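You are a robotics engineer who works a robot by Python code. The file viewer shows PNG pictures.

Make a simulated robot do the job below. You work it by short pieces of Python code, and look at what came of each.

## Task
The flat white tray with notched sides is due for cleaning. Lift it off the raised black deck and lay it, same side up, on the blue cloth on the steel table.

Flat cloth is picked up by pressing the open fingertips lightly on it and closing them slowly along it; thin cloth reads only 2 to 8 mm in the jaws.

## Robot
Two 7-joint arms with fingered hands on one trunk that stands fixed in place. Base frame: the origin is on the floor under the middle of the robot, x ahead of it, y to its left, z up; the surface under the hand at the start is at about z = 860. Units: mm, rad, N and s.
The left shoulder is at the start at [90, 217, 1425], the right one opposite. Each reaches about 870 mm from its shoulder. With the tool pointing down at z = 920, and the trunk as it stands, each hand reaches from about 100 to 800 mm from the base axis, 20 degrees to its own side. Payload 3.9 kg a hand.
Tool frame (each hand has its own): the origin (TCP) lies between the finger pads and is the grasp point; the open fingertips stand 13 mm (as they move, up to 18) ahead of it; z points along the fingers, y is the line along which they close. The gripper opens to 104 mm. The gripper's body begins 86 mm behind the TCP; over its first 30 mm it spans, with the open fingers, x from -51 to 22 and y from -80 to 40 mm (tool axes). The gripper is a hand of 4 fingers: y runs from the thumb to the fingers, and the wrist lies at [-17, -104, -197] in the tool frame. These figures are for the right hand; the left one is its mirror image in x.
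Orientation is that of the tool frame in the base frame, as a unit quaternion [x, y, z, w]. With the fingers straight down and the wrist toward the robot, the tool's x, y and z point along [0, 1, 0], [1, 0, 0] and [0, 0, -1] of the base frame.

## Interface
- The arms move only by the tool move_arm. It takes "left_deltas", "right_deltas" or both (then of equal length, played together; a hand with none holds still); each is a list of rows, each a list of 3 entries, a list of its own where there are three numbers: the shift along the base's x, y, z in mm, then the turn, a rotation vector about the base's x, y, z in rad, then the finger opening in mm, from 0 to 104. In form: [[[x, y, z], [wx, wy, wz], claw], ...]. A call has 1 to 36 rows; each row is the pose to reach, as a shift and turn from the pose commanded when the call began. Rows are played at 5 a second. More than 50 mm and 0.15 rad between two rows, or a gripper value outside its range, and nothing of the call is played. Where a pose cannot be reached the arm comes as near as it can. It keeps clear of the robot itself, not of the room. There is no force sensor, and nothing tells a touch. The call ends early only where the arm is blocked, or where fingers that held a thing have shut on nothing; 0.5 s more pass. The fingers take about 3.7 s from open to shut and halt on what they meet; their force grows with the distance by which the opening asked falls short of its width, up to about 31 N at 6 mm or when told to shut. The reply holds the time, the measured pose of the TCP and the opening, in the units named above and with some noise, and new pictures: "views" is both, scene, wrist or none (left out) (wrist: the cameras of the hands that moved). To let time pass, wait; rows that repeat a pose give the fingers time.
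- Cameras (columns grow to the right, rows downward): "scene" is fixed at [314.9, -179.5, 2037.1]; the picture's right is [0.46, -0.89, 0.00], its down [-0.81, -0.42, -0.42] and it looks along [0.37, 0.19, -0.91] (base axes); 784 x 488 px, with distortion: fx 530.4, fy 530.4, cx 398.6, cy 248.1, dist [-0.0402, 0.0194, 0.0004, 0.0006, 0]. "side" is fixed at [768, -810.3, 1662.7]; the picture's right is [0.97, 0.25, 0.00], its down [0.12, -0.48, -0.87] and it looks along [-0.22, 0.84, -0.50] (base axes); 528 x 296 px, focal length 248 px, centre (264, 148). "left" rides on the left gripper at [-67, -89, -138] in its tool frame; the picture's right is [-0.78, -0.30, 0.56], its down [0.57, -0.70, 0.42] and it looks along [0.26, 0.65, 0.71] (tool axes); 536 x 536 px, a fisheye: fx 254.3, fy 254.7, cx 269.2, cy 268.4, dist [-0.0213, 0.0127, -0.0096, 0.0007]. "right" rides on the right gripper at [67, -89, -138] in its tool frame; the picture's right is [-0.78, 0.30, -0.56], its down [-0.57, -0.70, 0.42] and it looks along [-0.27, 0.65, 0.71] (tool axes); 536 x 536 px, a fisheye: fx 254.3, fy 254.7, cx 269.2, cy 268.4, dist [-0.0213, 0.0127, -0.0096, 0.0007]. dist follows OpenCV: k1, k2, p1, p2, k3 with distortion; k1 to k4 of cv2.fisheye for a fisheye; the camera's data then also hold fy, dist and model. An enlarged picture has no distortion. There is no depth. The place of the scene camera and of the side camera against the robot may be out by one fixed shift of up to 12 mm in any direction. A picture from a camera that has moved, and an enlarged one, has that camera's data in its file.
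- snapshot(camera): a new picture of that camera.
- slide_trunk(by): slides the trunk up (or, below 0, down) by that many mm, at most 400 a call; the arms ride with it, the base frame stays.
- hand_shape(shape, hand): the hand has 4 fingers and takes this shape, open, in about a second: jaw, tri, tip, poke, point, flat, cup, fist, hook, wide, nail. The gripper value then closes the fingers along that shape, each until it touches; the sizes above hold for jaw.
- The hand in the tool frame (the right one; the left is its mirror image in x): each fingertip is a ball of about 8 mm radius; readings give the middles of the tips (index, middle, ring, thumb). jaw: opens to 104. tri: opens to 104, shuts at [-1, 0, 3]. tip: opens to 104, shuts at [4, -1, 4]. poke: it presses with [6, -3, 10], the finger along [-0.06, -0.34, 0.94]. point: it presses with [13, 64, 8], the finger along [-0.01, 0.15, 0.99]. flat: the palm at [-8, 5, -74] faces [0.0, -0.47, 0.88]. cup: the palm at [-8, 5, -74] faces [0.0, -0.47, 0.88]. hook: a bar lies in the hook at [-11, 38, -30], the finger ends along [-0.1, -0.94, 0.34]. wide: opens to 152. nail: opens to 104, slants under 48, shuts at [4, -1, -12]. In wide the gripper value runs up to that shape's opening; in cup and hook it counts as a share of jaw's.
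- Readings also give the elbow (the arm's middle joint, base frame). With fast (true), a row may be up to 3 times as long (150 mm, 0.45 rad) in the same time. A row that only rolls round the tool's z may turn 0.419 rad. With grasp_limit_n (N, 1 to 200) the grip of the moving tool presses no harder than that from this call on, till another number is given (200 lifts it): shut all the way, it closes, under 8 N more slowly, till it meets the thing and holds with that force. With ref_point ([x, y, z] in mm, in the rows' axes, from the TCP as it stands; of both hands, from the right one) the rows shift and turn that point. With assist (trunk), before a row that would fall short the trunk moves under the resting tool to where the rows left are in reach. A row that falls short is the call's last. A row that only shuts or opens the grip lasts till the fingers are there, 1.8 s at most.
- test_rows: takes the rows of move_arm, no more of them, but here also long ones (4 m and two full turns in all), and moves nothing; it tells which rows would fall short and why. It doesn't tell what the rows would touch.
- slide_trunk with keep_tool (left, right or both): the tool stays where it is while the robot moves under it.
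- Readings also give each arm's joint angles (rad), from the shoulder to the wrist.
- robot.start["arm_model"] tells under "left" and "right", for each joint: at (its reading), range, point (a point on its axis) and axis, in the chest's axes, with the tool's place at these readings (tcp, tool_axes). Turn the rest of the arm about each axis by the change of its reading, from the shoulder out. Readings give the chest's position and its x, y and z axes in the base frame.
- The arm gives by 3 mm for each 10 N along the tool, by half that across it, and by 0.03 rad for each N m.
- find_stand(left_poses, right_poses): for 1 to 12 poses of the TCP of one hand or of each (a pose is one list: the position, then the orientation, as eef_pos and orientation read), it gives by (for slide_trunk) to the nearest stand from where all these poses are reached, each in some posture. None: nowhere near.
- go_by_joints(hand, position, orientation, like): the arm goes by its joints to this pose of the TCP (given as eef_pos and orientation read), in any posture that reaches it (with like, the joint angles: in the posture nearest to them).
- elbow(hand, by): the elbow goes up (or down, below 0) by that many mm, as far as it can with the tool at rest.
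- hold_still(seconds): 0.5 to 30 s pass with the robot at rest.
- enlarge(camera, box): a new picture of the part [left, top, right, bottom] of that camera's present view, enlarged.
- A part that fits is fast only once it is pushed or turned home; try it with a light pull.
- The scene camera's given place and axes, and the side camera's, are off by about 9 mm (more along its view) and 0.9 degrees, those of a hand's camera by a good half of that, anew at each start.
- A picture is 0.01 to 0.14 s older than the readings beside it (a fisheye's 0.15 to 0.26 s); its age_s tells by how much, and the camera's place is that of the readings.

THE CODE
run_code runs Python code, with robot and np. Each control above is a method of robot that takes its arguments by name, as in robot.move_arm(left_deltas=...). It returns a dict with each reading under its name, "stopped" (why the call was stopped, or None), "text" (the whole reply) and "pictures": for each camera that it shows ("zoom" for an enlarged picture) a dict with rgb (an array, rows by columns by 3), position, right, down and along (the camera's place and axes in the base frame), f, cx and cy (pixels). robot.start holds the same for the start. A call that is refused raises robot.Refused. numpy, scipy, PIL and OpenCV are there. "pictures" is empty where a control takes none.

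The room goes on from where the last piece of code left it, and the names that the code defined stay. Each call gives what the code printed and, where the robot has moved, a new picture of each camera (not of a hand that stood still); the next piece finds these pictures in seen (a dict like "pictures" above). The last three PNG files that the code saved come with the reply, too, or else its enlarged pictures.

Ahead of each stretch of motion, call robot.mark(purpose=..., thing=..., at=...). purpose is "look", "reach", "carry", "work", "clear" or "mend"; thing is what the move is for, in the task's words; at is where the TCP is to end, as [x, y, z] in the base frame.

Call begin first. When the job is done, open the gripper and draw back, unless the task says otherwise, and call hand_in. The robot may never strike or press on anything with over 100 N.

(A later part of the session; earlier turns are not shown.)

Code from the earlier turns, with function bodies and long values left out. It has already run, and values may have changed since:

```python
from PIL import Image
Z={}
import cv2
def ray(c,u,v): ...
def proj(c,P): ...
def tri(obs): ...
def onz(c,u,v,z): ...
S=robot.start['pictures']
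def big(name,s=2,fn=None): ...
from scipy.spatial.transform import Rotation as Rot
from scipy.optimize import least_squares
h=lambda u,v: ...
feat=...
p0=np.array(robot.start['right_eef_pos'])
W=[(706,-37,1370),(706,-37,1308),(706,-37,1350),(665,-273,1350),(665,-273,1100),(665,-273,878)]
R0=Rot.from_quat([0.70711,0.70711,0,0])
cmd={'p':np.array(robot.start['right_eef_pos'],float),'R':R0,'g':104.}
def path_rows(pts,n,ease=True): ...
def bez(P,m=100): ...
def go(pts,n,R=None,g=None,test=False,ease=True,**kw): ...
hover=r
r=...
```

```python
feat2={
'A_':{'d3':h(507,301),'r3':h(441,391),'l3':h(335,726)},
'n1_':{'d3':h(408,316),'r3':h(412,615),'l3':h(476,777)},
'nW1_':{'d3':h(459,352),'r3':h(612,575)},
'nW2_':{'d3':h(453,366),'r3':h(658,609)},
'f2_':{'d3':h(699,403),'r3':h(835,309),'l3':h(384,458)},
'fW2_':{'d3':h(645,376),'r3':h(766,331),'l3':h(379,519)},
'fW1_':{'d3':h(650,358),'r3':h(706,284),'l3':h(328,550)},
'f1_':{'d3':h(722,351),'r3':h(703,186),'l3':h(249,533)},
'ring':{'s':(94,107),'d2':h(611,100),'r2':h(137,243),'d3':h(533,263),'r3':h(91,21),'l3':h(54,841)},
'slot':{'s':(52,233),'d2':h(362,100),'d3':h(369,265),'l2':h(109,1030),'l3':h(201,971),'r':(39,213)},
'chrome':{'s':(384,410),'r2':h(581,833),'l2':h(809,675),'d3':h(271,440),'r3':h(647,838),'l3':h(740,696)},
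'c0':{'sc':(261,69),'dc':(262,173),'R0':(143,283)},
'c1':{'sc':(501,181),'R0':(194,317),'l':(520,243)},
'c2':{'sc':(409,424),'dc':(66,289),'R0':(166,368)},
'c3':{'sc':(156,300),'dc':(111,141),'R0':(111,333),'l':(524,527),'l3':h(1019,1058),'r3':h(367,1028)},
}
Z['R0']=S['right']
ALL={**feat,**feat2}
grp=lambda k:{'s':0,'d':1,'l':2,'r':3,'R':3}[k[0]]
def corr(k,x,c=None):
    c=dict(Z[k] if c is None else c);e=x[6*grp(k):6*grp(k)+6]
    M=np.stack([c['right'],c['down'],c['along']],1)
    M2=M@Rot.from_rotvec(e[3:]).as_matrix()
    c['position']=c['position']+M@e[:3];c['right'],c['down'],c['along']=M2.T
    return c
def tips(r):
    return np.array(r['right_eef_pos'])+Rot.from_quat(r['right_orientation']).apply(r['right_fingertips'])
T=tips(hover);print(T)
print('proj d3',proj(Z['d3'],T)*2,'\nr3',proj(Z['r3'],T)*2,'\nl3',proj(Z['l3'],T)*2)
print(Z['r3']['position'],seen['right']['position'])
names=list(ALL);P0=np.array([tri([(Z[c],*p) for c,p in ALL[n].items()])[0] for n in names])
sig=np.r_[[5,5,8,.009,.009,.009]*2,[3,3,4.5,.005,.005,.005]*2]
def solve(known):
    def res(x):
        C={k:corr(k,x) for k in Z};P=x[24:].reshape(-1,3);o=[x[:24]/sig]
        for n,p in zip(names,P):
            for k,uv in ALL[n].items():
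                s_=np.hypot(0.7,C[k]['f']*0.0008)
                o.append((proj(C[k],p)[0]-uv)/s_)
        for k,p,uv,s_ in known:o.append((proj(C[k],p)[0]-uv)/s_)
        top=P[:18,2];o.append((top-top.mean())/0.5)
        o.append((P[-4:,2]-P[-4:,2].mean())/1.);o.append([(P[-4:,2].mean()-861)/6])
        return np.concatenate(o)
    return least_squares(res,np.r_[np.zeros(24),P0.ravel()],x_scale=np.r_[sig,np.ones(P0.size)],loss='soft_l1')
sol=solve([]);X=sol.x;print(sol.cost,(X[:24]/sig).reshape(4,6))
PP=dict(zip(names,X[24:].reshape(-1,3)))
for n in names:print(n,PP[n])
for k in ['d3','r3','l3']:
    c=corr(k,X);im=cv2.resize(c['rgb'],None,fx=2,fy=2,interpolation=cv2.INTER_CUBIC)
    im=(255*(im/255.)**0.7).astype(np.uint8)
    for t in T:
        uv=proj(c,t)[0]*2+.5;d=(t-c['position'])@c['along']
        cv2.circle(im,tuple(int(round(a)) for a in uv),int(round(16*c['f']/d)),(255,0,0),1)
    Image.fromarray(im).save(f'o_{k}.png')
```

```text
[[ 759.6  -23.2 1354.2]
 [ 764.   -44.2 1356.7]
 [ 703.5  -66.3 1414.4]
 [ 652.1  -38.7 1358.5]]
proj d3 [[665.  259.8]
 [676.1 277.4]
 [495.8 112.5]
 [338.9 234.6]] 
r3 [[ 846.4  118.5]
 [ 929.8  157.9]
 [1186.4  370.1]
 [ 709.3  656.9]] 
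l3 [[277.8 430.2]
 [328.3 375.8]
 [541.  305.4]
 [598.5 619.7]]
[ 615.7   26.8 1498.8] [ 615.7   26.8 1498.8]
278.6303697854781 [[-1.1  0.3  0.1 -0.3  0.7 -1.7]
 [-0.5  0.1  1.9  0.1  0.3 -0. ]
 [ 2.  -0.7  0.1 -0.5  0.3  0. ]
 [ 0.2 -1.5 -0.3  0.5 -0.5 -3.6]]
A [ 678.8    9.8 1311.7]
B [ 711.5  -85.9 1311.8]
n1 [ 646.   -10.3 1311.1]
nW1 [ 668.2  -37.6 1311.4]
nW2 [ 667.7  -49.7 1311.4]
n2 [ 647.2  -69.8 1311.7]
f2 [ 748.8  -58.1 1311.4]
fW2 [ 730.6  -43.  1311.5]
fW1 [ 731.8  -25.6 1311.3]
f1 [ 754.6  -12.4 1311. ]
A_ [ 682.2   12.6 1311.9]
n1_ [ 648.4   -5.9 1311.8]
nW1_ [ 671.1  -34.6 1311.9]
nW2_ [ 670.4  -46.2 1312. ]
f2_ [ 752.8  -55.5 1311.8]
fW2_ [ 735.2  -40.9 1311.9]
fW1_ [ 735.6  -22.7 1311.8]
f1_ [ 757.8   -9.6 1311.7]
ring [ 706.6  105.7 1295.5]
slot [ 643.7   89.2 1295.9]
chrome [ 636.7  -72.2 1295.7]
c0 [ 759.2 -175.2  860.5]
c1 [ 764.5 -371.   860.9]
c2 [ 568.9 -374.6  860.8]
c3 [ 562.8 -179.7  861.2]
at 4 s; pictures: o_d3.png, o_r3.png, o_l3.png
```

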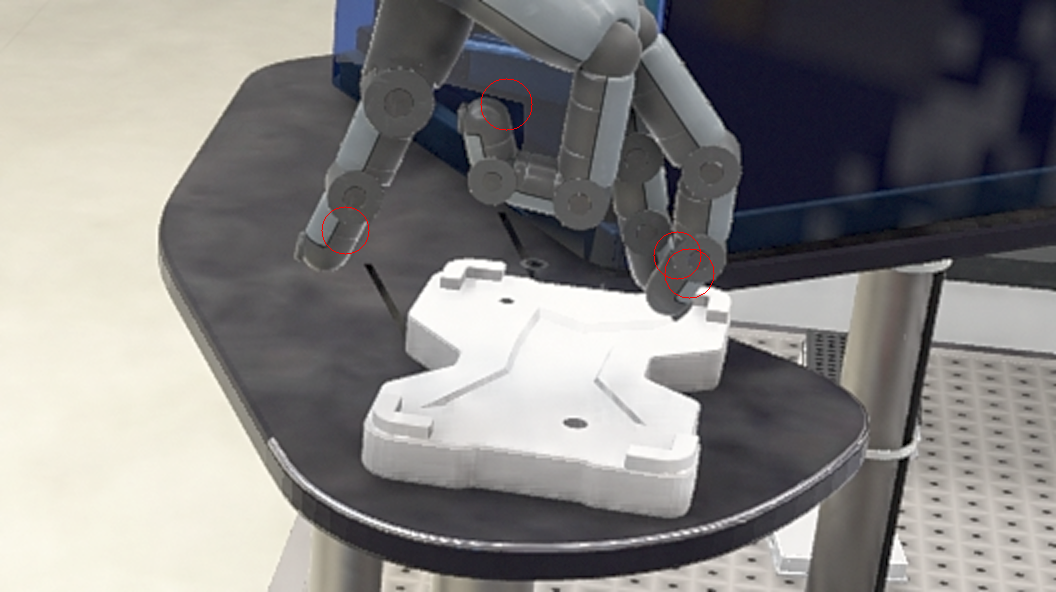

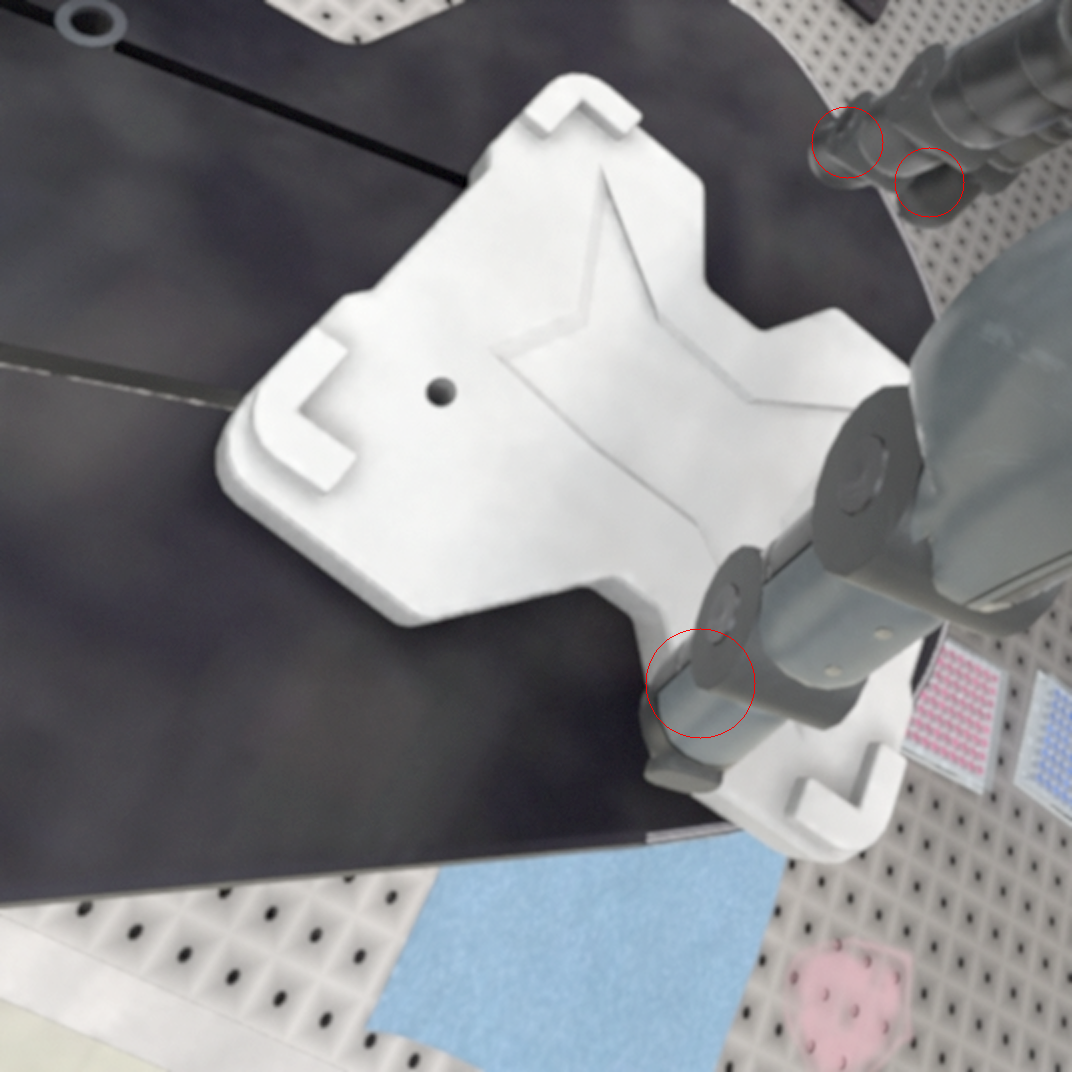

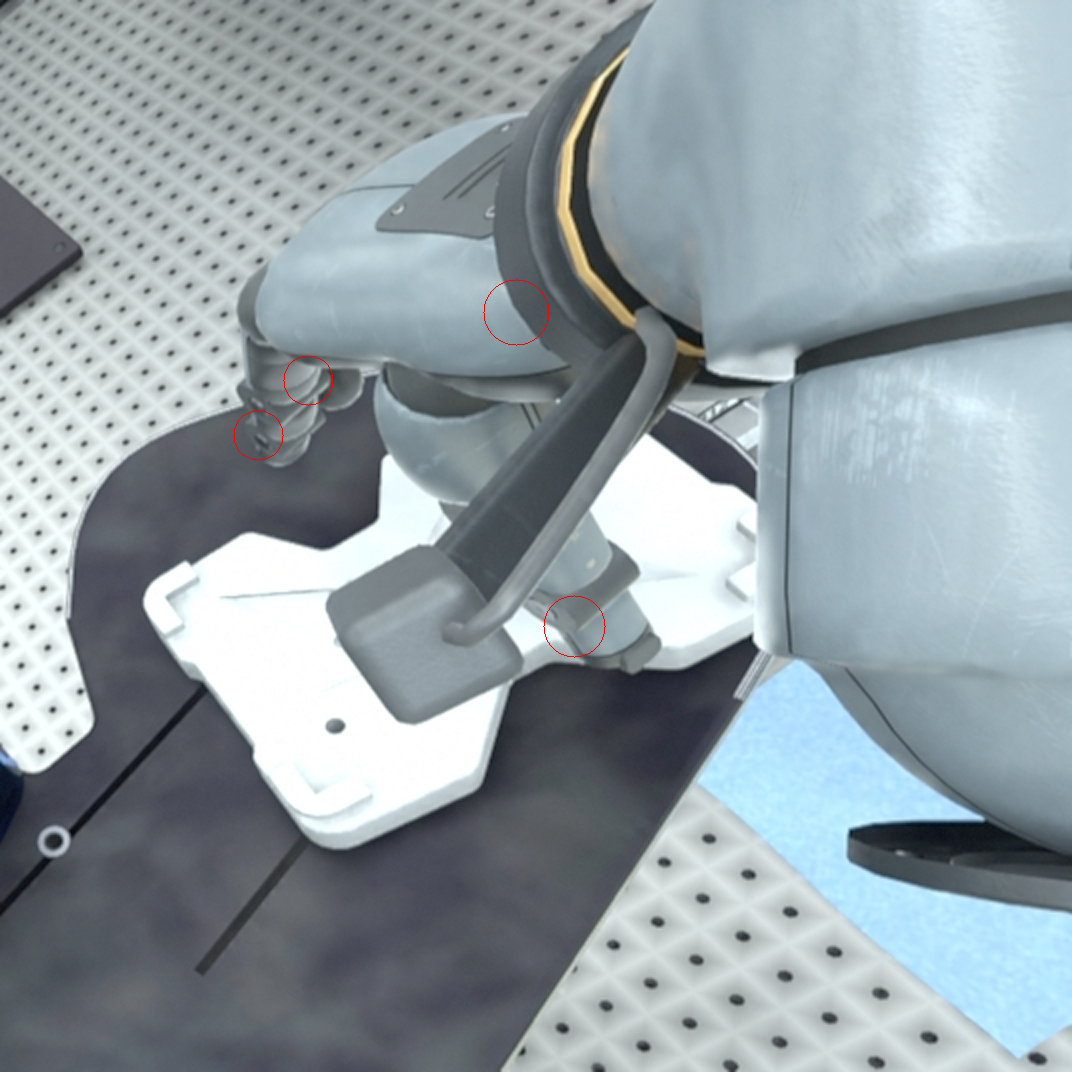

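```python
print({k:Z[k]['age_s'] for k in ['d3','r3','l3']})
hover=robot.hold_still(seconds=1.0);print(hover['text'])
for name,cam,box in [('d4','side',[272,88,342,148]),('r4','right',[120,215,320,420]),('l4','left',[340,180,480,315])]:
    r=robot.enlarge(camera=cam,box=box)
    Z[name]=r['pictures']['zoom']
    big(name)
```

```text
{'d3': 0.043, 'r3': 0.219, 'l3': 0.165}
time: 5.0
left_eef_pos: [606.5, 142.0, 1562.4]
left_orientation: [0.707, 0.707, 0.0, 0.0]
left_finger_gap: 103.9
left_shape: jaw
left_fingertips: [[-11.7, 59.2, 2.9], [10.8, 60.0, 4.1], [35.3, 60.1, 0.0], [0.0, -60.1, 0.4]]
left_joint angles: [1.648, 0.906, -0.667, 1.553, 1.23, -1.895, 0.857]
left_elbow: [334.7, 346.4, 1508.4]
right_eef_pos: [708.9, -36.1, 1360.4]
right_orientation: [0.69, 0.723, -0.003, -0.001]
right_finger_gap: 95.8
right_shape: tri
right_fingertips: [[10.5, 51.3, 5.5], [-10.7, 54.7, 3.0], [-30.1, -7.1, -54.3], [0.1, -56.8, 1.8]]
right_joint angles: [1.466, 0.634, -0.953, 1.396, 0.99, -1.491, 0.932]
right_elbow: [374.4, -289.0, 1428.4]
trunk travel left (down, up): [-856.0, 84.0]
chest position: [-0.4, 0.4, 1403.7]
chest axes: [[1.0, 0.0, -0.0002], [0.0, 1.0, -0.0001], [0.0002, 0.0001, 1.0]]
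at 5 s; pictures: scene, side, b_d4.png, b_r4.png, b_l4.png
```

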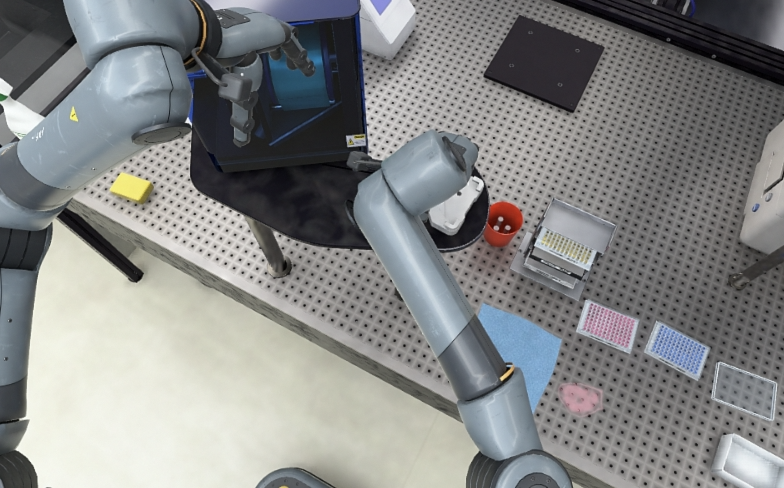

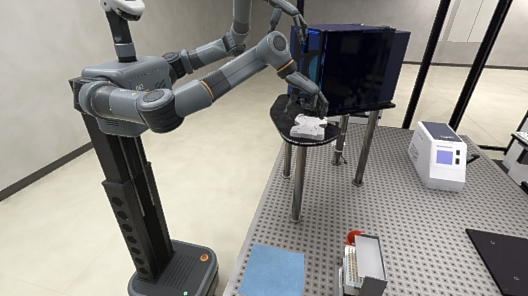

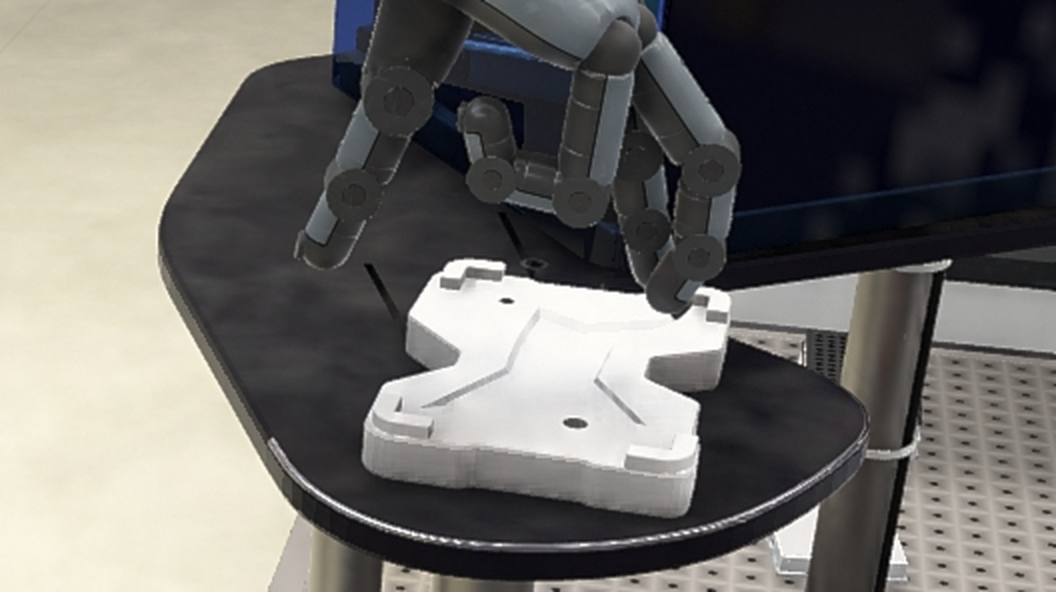

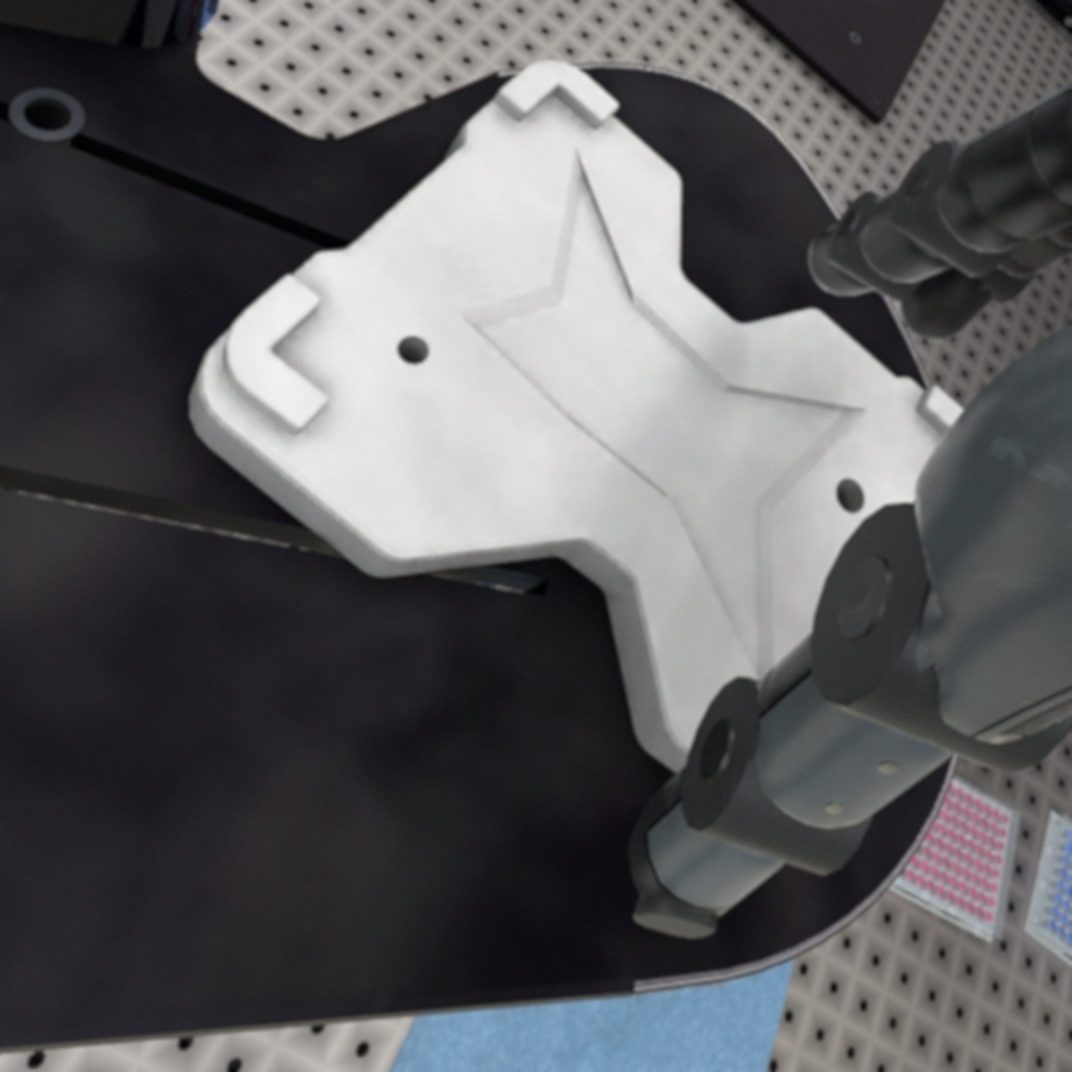

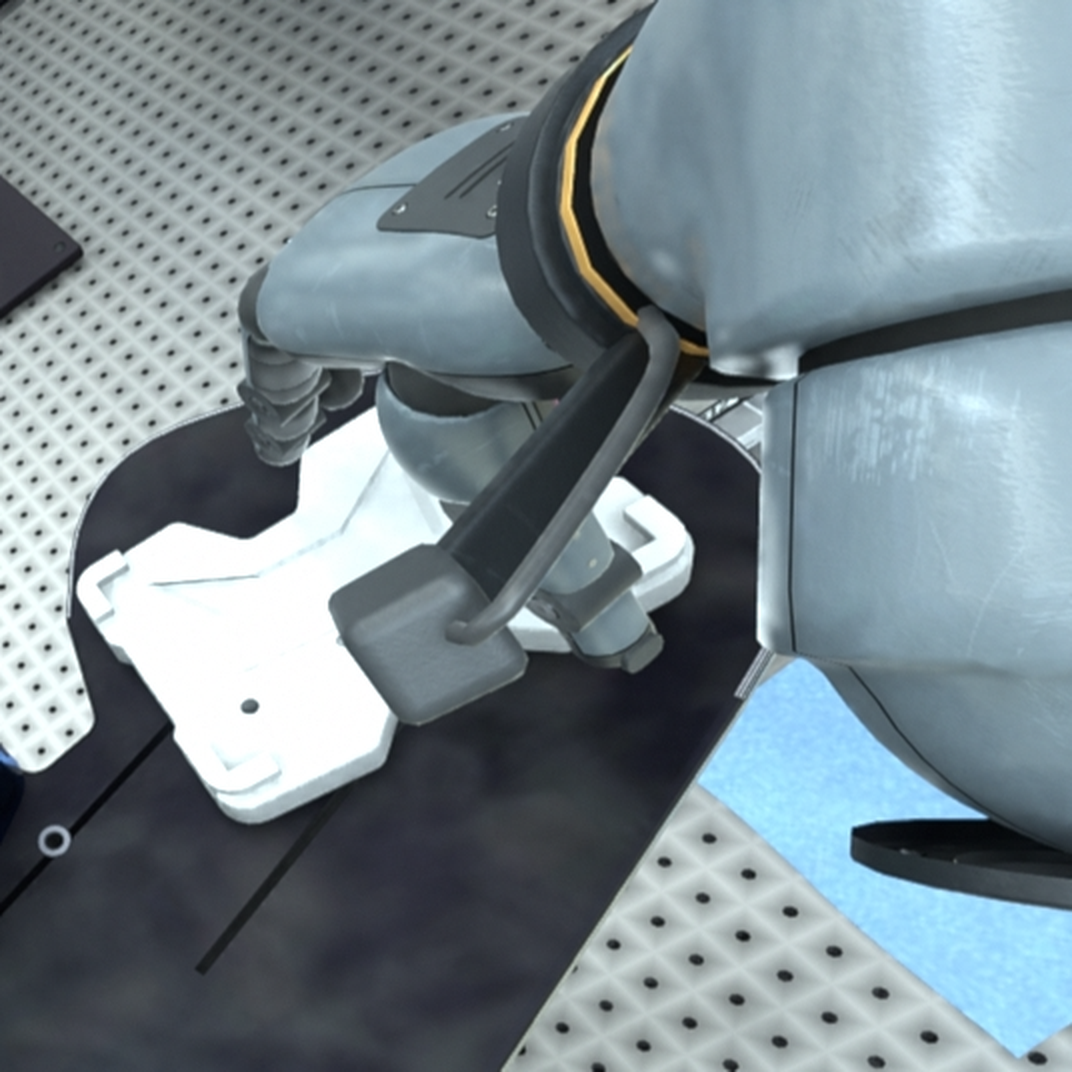

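```python
feat2={
'A_':{'d4':h(507,301),'r4':h(413,349),'l4':h(250,706)},
'B_':{'d4':h(575,423),'r4':h(850,495)},
'n1_':{'d4':h(408,316),'r4':h(395,559),'l4':h(381,751)},
'nW1_':{'d4':h(459,352),'r4':h(585,539)},
'nW2_':{'d4':h(453,366),'r4':h(631,573)},
'f2_':{'d4':h(699,403),'r4':h(816,308),'l4':h(300,455)},
'fW2_':{'d4':h(645,376),'r4':h(742,323),'l4':h(297,510)},
'fW1_':{'d4':h(650,358),'r4':h(682,272),'l4':h(251,539)},
'f1_':{'d4':h(722,351),'r4':h(682,178),'l4':h(177,522)},
'ring':{'s':(94,107),'d2':h(611,100),'r2':h(137,243),'d4':h(533,263),'r4':h(47,114),'l4':h(55,840)},
'slot':{'s':(52,233),'d2':h(362,100),'d4':h(369,265),'l2':h(109,1030),'l4':h(202,971),'r':(39,213)},
'chrome':{'s':(384,410),'r2':h(581,833),'l2':h(809,675),'d4':h(271,440),'r4':h(635,987),'l4':h(740,696)},
'c0':{'sc':(261,69),'dc':(262,173),'R0':(143,283)},
'c1':{'sc':(501,181),'R0':(194,317),'l':(520,243)},
'c2':{'sc':(409,424),'dc':(66,289),'R0':(166,368)},
'c3':{'sc':(156,300),'dc':(111,141),'R0':(111,333),'l':(524,527),'l4':h(1019,1057)},
}
ALL={**feat,**feat2}
names=list(ALL);P0=np.array([tri([(Z[c],*p) for c,p in ALL[n].items()])[0] for n in names])
T=tips(hover)
sol=solve([]);X=sol.x;print(sol.cost,(X[:24]/sig).reshape(4,6))
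known=[('d4',T[3],h(327,245),2.5),('d4',T[1],h(671,290),2.5),('d4',T[2],h(487,120),2.5),('l4',T[0],h(283,442),2.5),('l4',T[1],h(337,386),2.5)]
sol2=solve(known);X2=sol2.x;print(sol2.cost,(X2[:24]/sig).reshape(4,6))
PP=dict(zip(names,X2[24:].reshape(-1,3)))
for n,p in zip(names,X[24:].reshape(-1,3)):print(n,p,PP[n])
def overlay(k,X,T):
    c=corr(k,X);im=cv2.resize(c['rgb'],None,fx=2,fy=2,interpolation=cv2.INTER_CUBIC)
    im=(255*(im/255.)**0.7).astype(np.uint8)
    for t in T:
        uv=proj(c,t)[0]*2+.5;d=(t-c['position'])@c['along']
        cv2.circle(im,tuple(int(round(a)) for a in uv),int(round(16*c['f']/d)),(255,0,0),1)
    Image.fromarray(im).save(f'o_{k}.png')
for k in ['d4','r4','l4']:overlay(k,X2,T)
```

```text
28.744789747674893 [[-1.   0.3 -0.5  0.1  0.4 -1.4]
 [-0.1  0.5  1.3  0.6  0.4 -0.2]
 [ 0.6 -1.  -0.4 -0.4 -0.5  0.8]
 [-0.  -0.7 -0.4  1.9 -0.6 -2. ]]
30.413226077211515 [[-1.1 -0.1 -0.6  0.3  0.3 -1.5]
 [ 0.3  0.   1.3  0.6  0.5 -0.4]
 [-0.2 -1.5 -0.5 -0.4 -0.9  0.7]
 [ 0.3 -1.8 -0.6  2.2 -0.6 -2.1]]
A [ 681.4   13.4 1312.1] [ 683.3   14.9 1315.1]
B [ 714.1  -83.1 1312. ] [ 716.1  -81.6 1314.9]
n1 [ 648.2   -6.9 1311.4] [ 650.2   -5.4 1314.3]
nW1 [ 670.5  -34.5 1311.6] [ 672.6  -33.  1314.6]
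nW2 [ 670.   -46.6 1311.6] [ 672.1  -45.1 1314.5]
n2 [ 649.3  -66.9 1311.8] [ 651.3  -65.4 1314.7]
f2 [ 751.9  -55.1 1311.7] [ 753.9  -53.5 1314.6]
fW2 [ 733.6  -39.8 1311.8] [ 735.6  -38.3 1314.7]
fW1 [ 734.7  -22.3 1311.6] [ 736.7  -20.7 1314.6]
f1 [ 757.9   -9.  1311.4] [ 759.9   -7.5 1314.4]
A_ [ 705.6   31.6 1311.9] [ 707.6   33.1 1314.8]
B_ [ 737.8  -65.1 1311.8] [ 739.8  -63.5 1314.8]
n1_ [ 672.2   11.3 1311.6] [ 674.2   12.8 1314.5]
nW1_ [ 694.1  -15.9 1311.6] [ 696.1  -14.4 1314.6]
nW2_ [ 693.6  -27.4 1311.6] [ 695.7  -25.8 1314.5]
f2_ [ 776.1  -37.1 1311.5] [ 778.1  -35.4 1314.5]
fW2_ [ 757.9  -22.3 1311.9] [ 759.9  -20.7 1314.9]
fW1_ [ 758.8   -4.3 1311.7] [ 760.8   -2.7 1314.7]
f1_ [ 782.3    8.5 1311.2] [ 784.2   10.1 1314.2]
ring [ 709.1  109.3 1297.4] [ 711.   110.7 1300.4]
slot [ 646.1   93.5 1296.7] [ 648.    95.  1299.7]
chrome [ 638.3  -69.1 1295.8] [ 640.4  -67.6 1298.7]
c0 [ 763.3 -170.6  856.9] [ 766.1 -168.6  859.5]
c1 [ 767.5 -367.7  857.3] [ 770.6 -365.8  859.9]
c2 [ 571.2 -371.7  856.7] [ 574.2 -369.9  859.3]
c3 [ 564.6 -174.9  857.8] [ 567.4 -173.1  860.4]
at 5 s; pictures: o_d4.png, o_r4.png, o_l4.png
```

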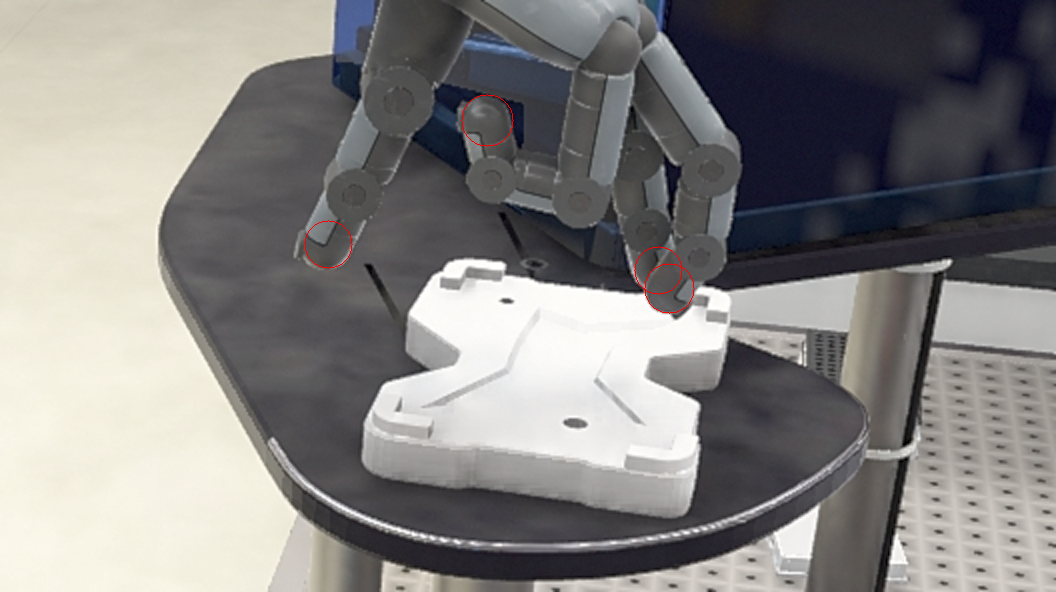

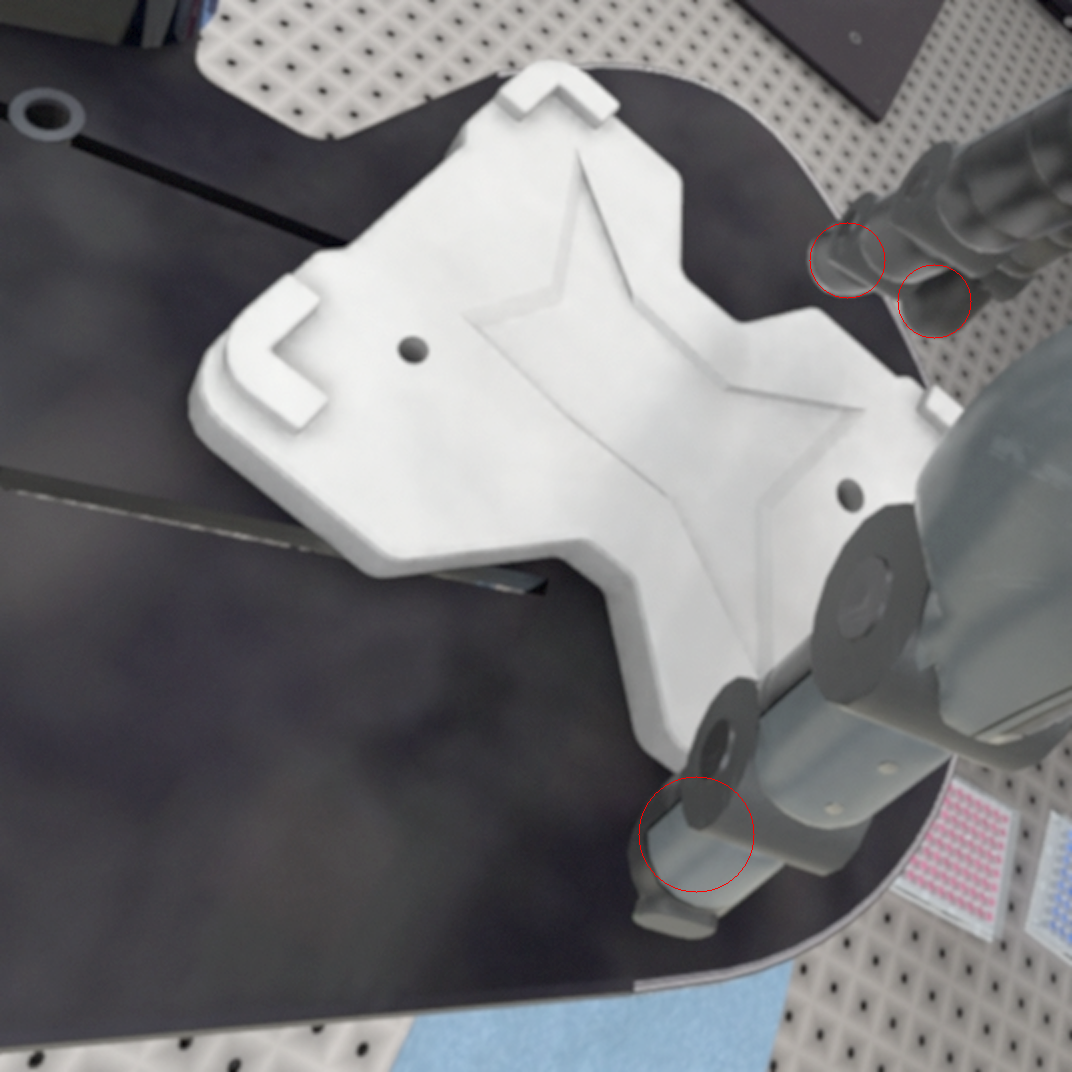

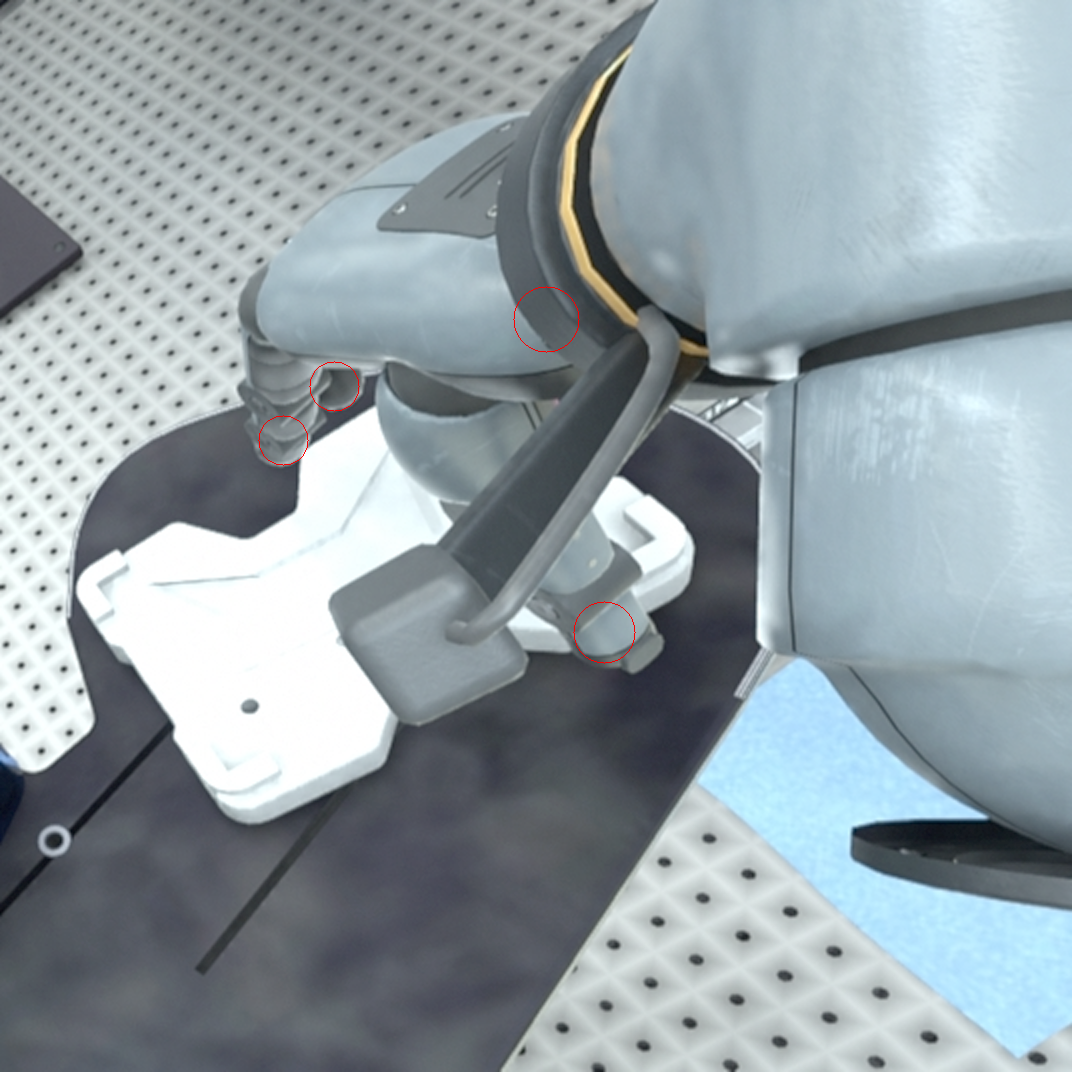

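```python
Rg=Rot.from_rotvec([0,0,0.07])*Rot.from_rotvec([0,-0.036,0])*R0
tgt=np.array([732.2,-19.0,1317.0])
robot.mark(purpose='reach',thing='flat white tray',at=tgt.tolist())
r=go(bez([cmd['p'],(tgt[0],tgt[1],1358),(tgt[0],tgt[1],1346),tgt]),8,R=Rg)
print(r['text']);T=tips(r);print(T)
def look(tag,T,boxes):
    for name,cam,box in boxes:
        Z[name+tag]=robot.enlarge(camera=cam,box=box)['pictures']['zoom'];overlay(name+tag,X2,T)
look('5',T,[('d','side',[278,98,338,142]),('r','right',[120,195,350,425]),('l','left',[340,190,460,305])])
```

```text
time: 6.9
left_eef_pos: [606.5, 141.9, 1562.4]
left_orientation: [0.707, 0.707, 0.0, 0.0]
left_finger_gap: 103.9
left_shape: jaw
left_fingertips: [[-11.7, 59.2, 2.9], [10.8, 60.0, 4.1], [35.3, 60.1, 0.0], [0.0, -60.1, 0.4]]
left_joint angles: [1.648, 0.906, -0.667, 1.553, 1.23, -1.895, 0.857]
left_elbow: [334.7, 346.4, 1508.4]
right_eef_pos: [732.4, -19.4, 1317.8]
right_orientation: [0.684, 0.729, 0.012, 0.009]
right_finger_gap: 95.8
right_shape: tri
right_fingertips: [[12.2, 50.9, 5.0], [-10.7, 54.7, 3.0], [-30.1, -7.1, -54.3], [0.1, -56.8, 1.8]]
right_joint angles: [1.426, 0.555, -1.002, 1.297, 0.913, -1.367, 0.923]
right_elbow: [373.2, -273.2, 1412.7]
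right joints allow a turn about the tool's z of: [1.047, -1.222]
trunk travel left (down, up): [-856.0, 84.0]
chest position: [-0.4, 0.3, 1403.7]
chest axes: [[1.0, 0.0, -0.0002], [0.0, 1.0, 0.0], [0.0002, 0.0, 1.0]]
[[ 782.5   -4.  1314.4]
 [ 787.7  -26.6 1316.4]
 [ 725.6  -50.2 1371.8]
 [ 675.8  -22.9 1314.3]]
at 7 s; pictures: scene, right, side, o_d5.png, o_r5.png, o_l5.png
```

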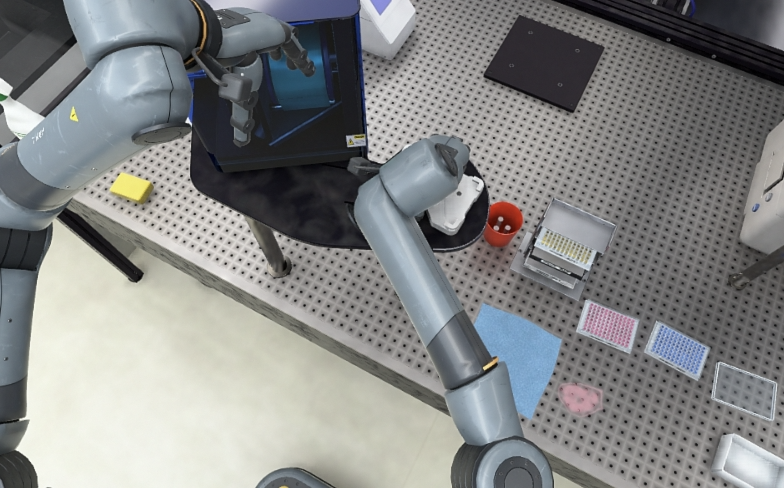

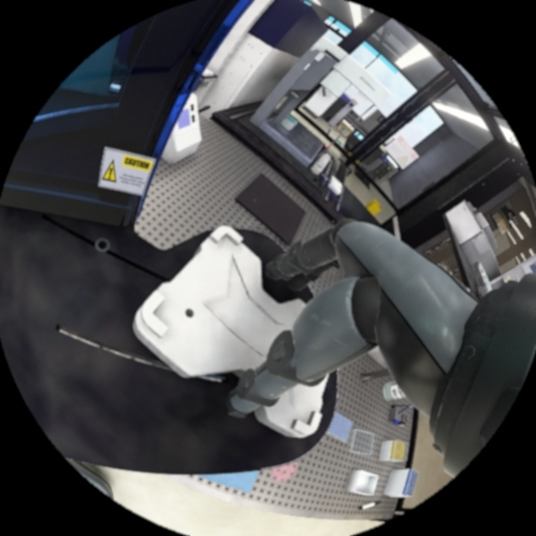

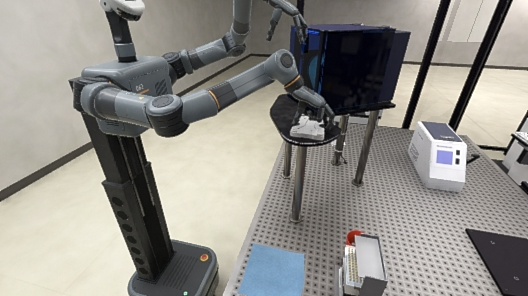

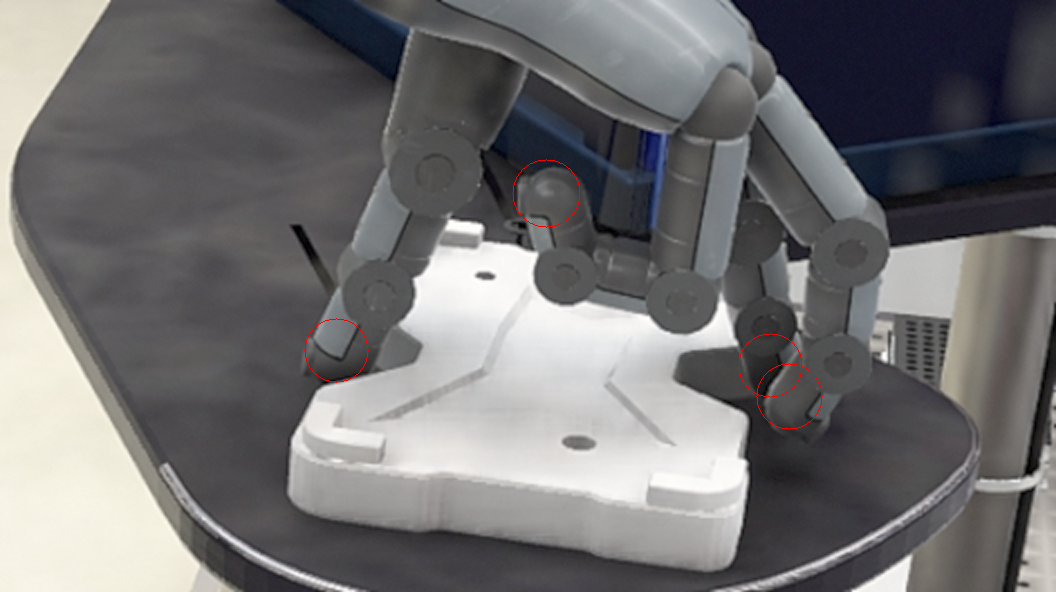

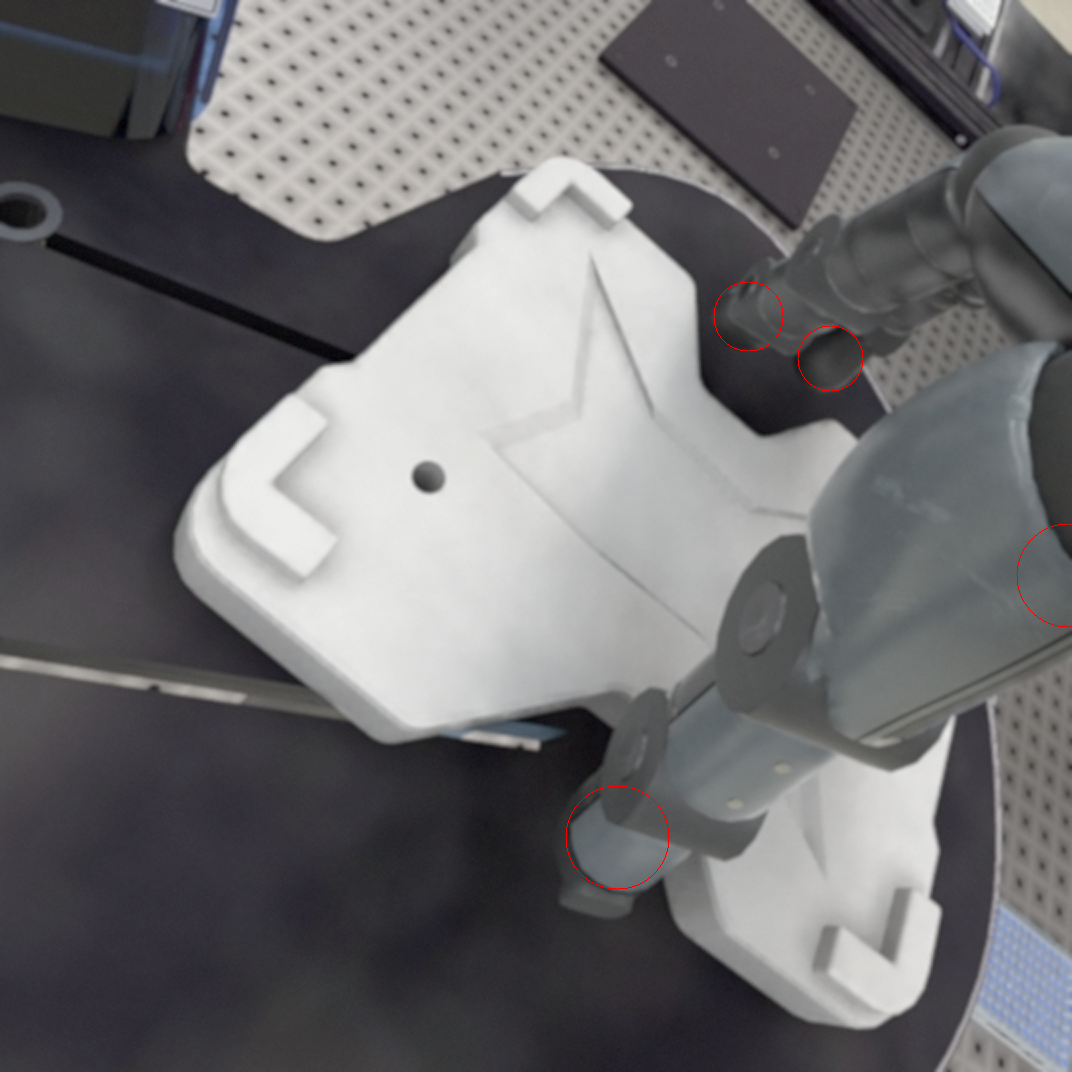

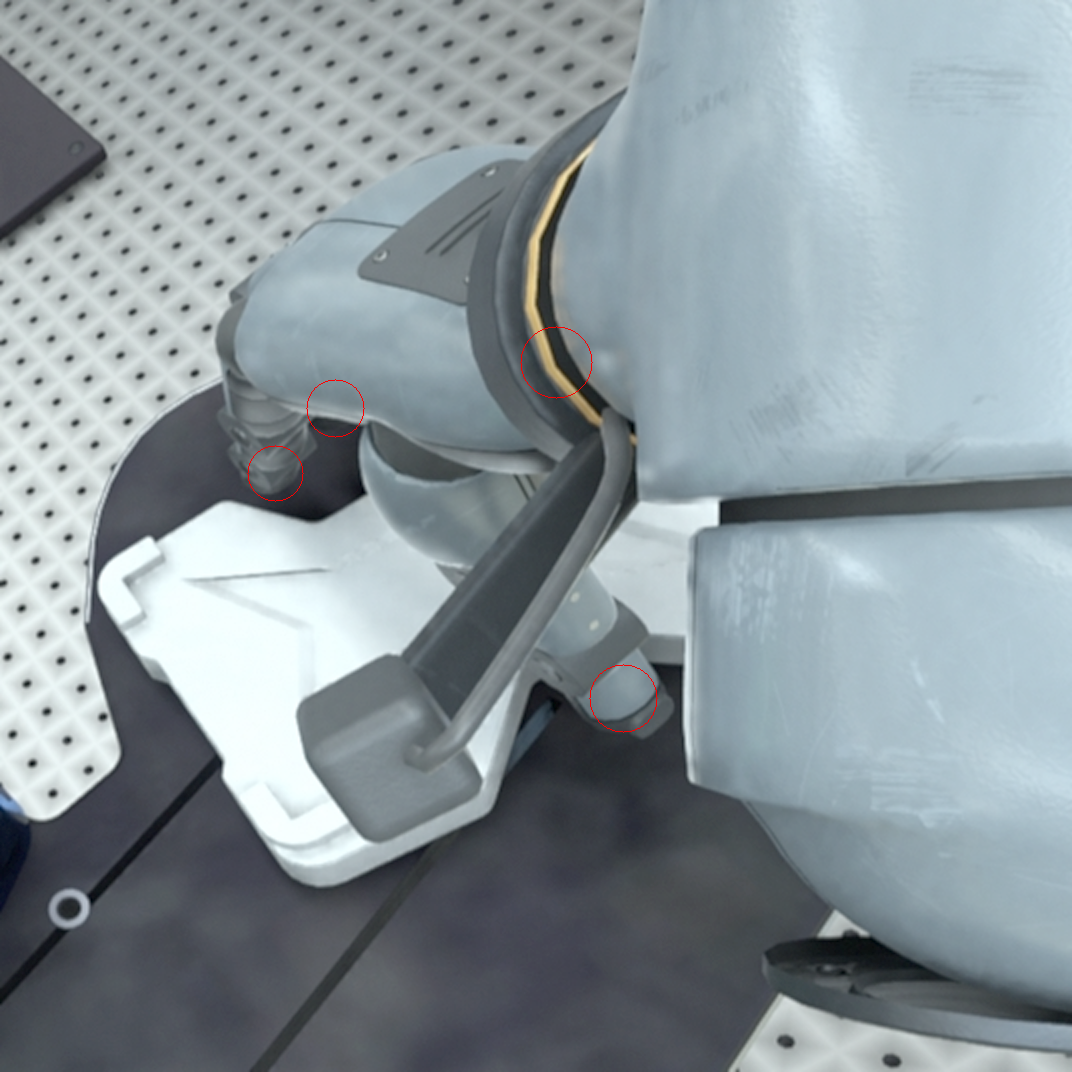

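```python
c=corr('r5',X2)
for n,uv in {'A_':(428,477),'f1_':(694,282),'fW1_':(702,383),'fW2_':(765,436),'f2_':(834,420)}.items():
    e=onz(c,*h(*uv),1314.6)-PP[n];print(n,e);assert np.linalg.norm(e)<4
d=[0.2,1.4,-3.0]
robot.mark(purpose='reach',thing='flat white tray',at=(cmd['p']+d).tolist())
r=robot.move_arm(right_deltas=[[d,[0,0,0],90],[d,[0,0,0],55]])
cmd['p']=cmd['p']+d;cmd['g']=55.
print(r['text']);T=tips(r);print(T);grasp=r
look('6',T,[('d','side',[278,98,338,142]),('r','right',[120,195,350,425])])
```

```text
A_ [-2.3  0.1 -0.2]
f1_ [-4.6  1.1  0.4]
Traceback (most recent call last):
  File "code12", line 4, in <module>
    e=onz(c,*h(*uv),1314.6)-PP[n];print(n,e);assert np.linalg.norm(e)<4
                                                    ^^^^^^^^^^^^^^^^^^^
AssertionError
at 7 s; pictures: none, as the robot has not moved
```

```python
for k,F in {'r5':{'A_':(428,477),'f1_':(694,282),'fW1_':(702,383),'fW2_':(765,436),'f2_':(834,420),'ring':(20,212)},'d5':{'A_':(485,275),'B_':(579,442),'f2_':(746,414)},'l5':{'f1_':(222,501),'fW1_':(315,522),'ring':(69,909)}}.items():
    c=corr(k,X2)
    for n,uv in F.items():print(k,n,onz(c,*h(*uv),PP[n][2])-PP[n])
print(Z['r5']['position'],Z['r5']['along']*100,seen['right']['position'],seen['right']['along']*100)
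look('5b',T,[('d','side',[278,98,338,142]),('r','right',[120,195,350,425])])
print(Z['r5b']['position'],Z['r5b']['along']*100)
print(proj(corr('r5b',X2),[PP[n] for n in ['A_','f1_','fW1_','fW2_','f2_','ring']])*2+.5)
```

```text
r5 A_ [-2.4  0.1  0. ]
r5 f1_ [-4.2  1.   0. ]
r5 fW1_ [-3.   1.3  0. ]
r5 fW2_ [-2.7  1.2  0. ]
r5 f2_ [-3.7  1.2  0. ]
r5 ring [-2.5 -1.7  0. ]
d5 A_ [-0.5  2.   0. ]
d5 B_ [0.1 0.8 0. ]
d5 f2_ [-0.1 -0.2  0. ]
l5 f1_ [0.7 1.2 0. ]
l5 fW1_ [0.8 0.4 0. ]
l5 ring [0.2 0.5 0. ]
[ 635.2   41.5 1451.8] [ 68.5 -21.9 -69.5] [ 635.2   41.5 1451.8] [ 68.5 -21.9 -69.5]
[ 635.2   41.5 1451.8] [ 68.5 -21.9 -69.5]
[[436.7 466.4]
 [703.9 273.7]
 [711.5 377.1]
 [772.8 430.2]
 [841.6 411.7]
 [ 23.5 196.3]]
at 7 s; pictures: o_d5b.png, o_r5b.png
```

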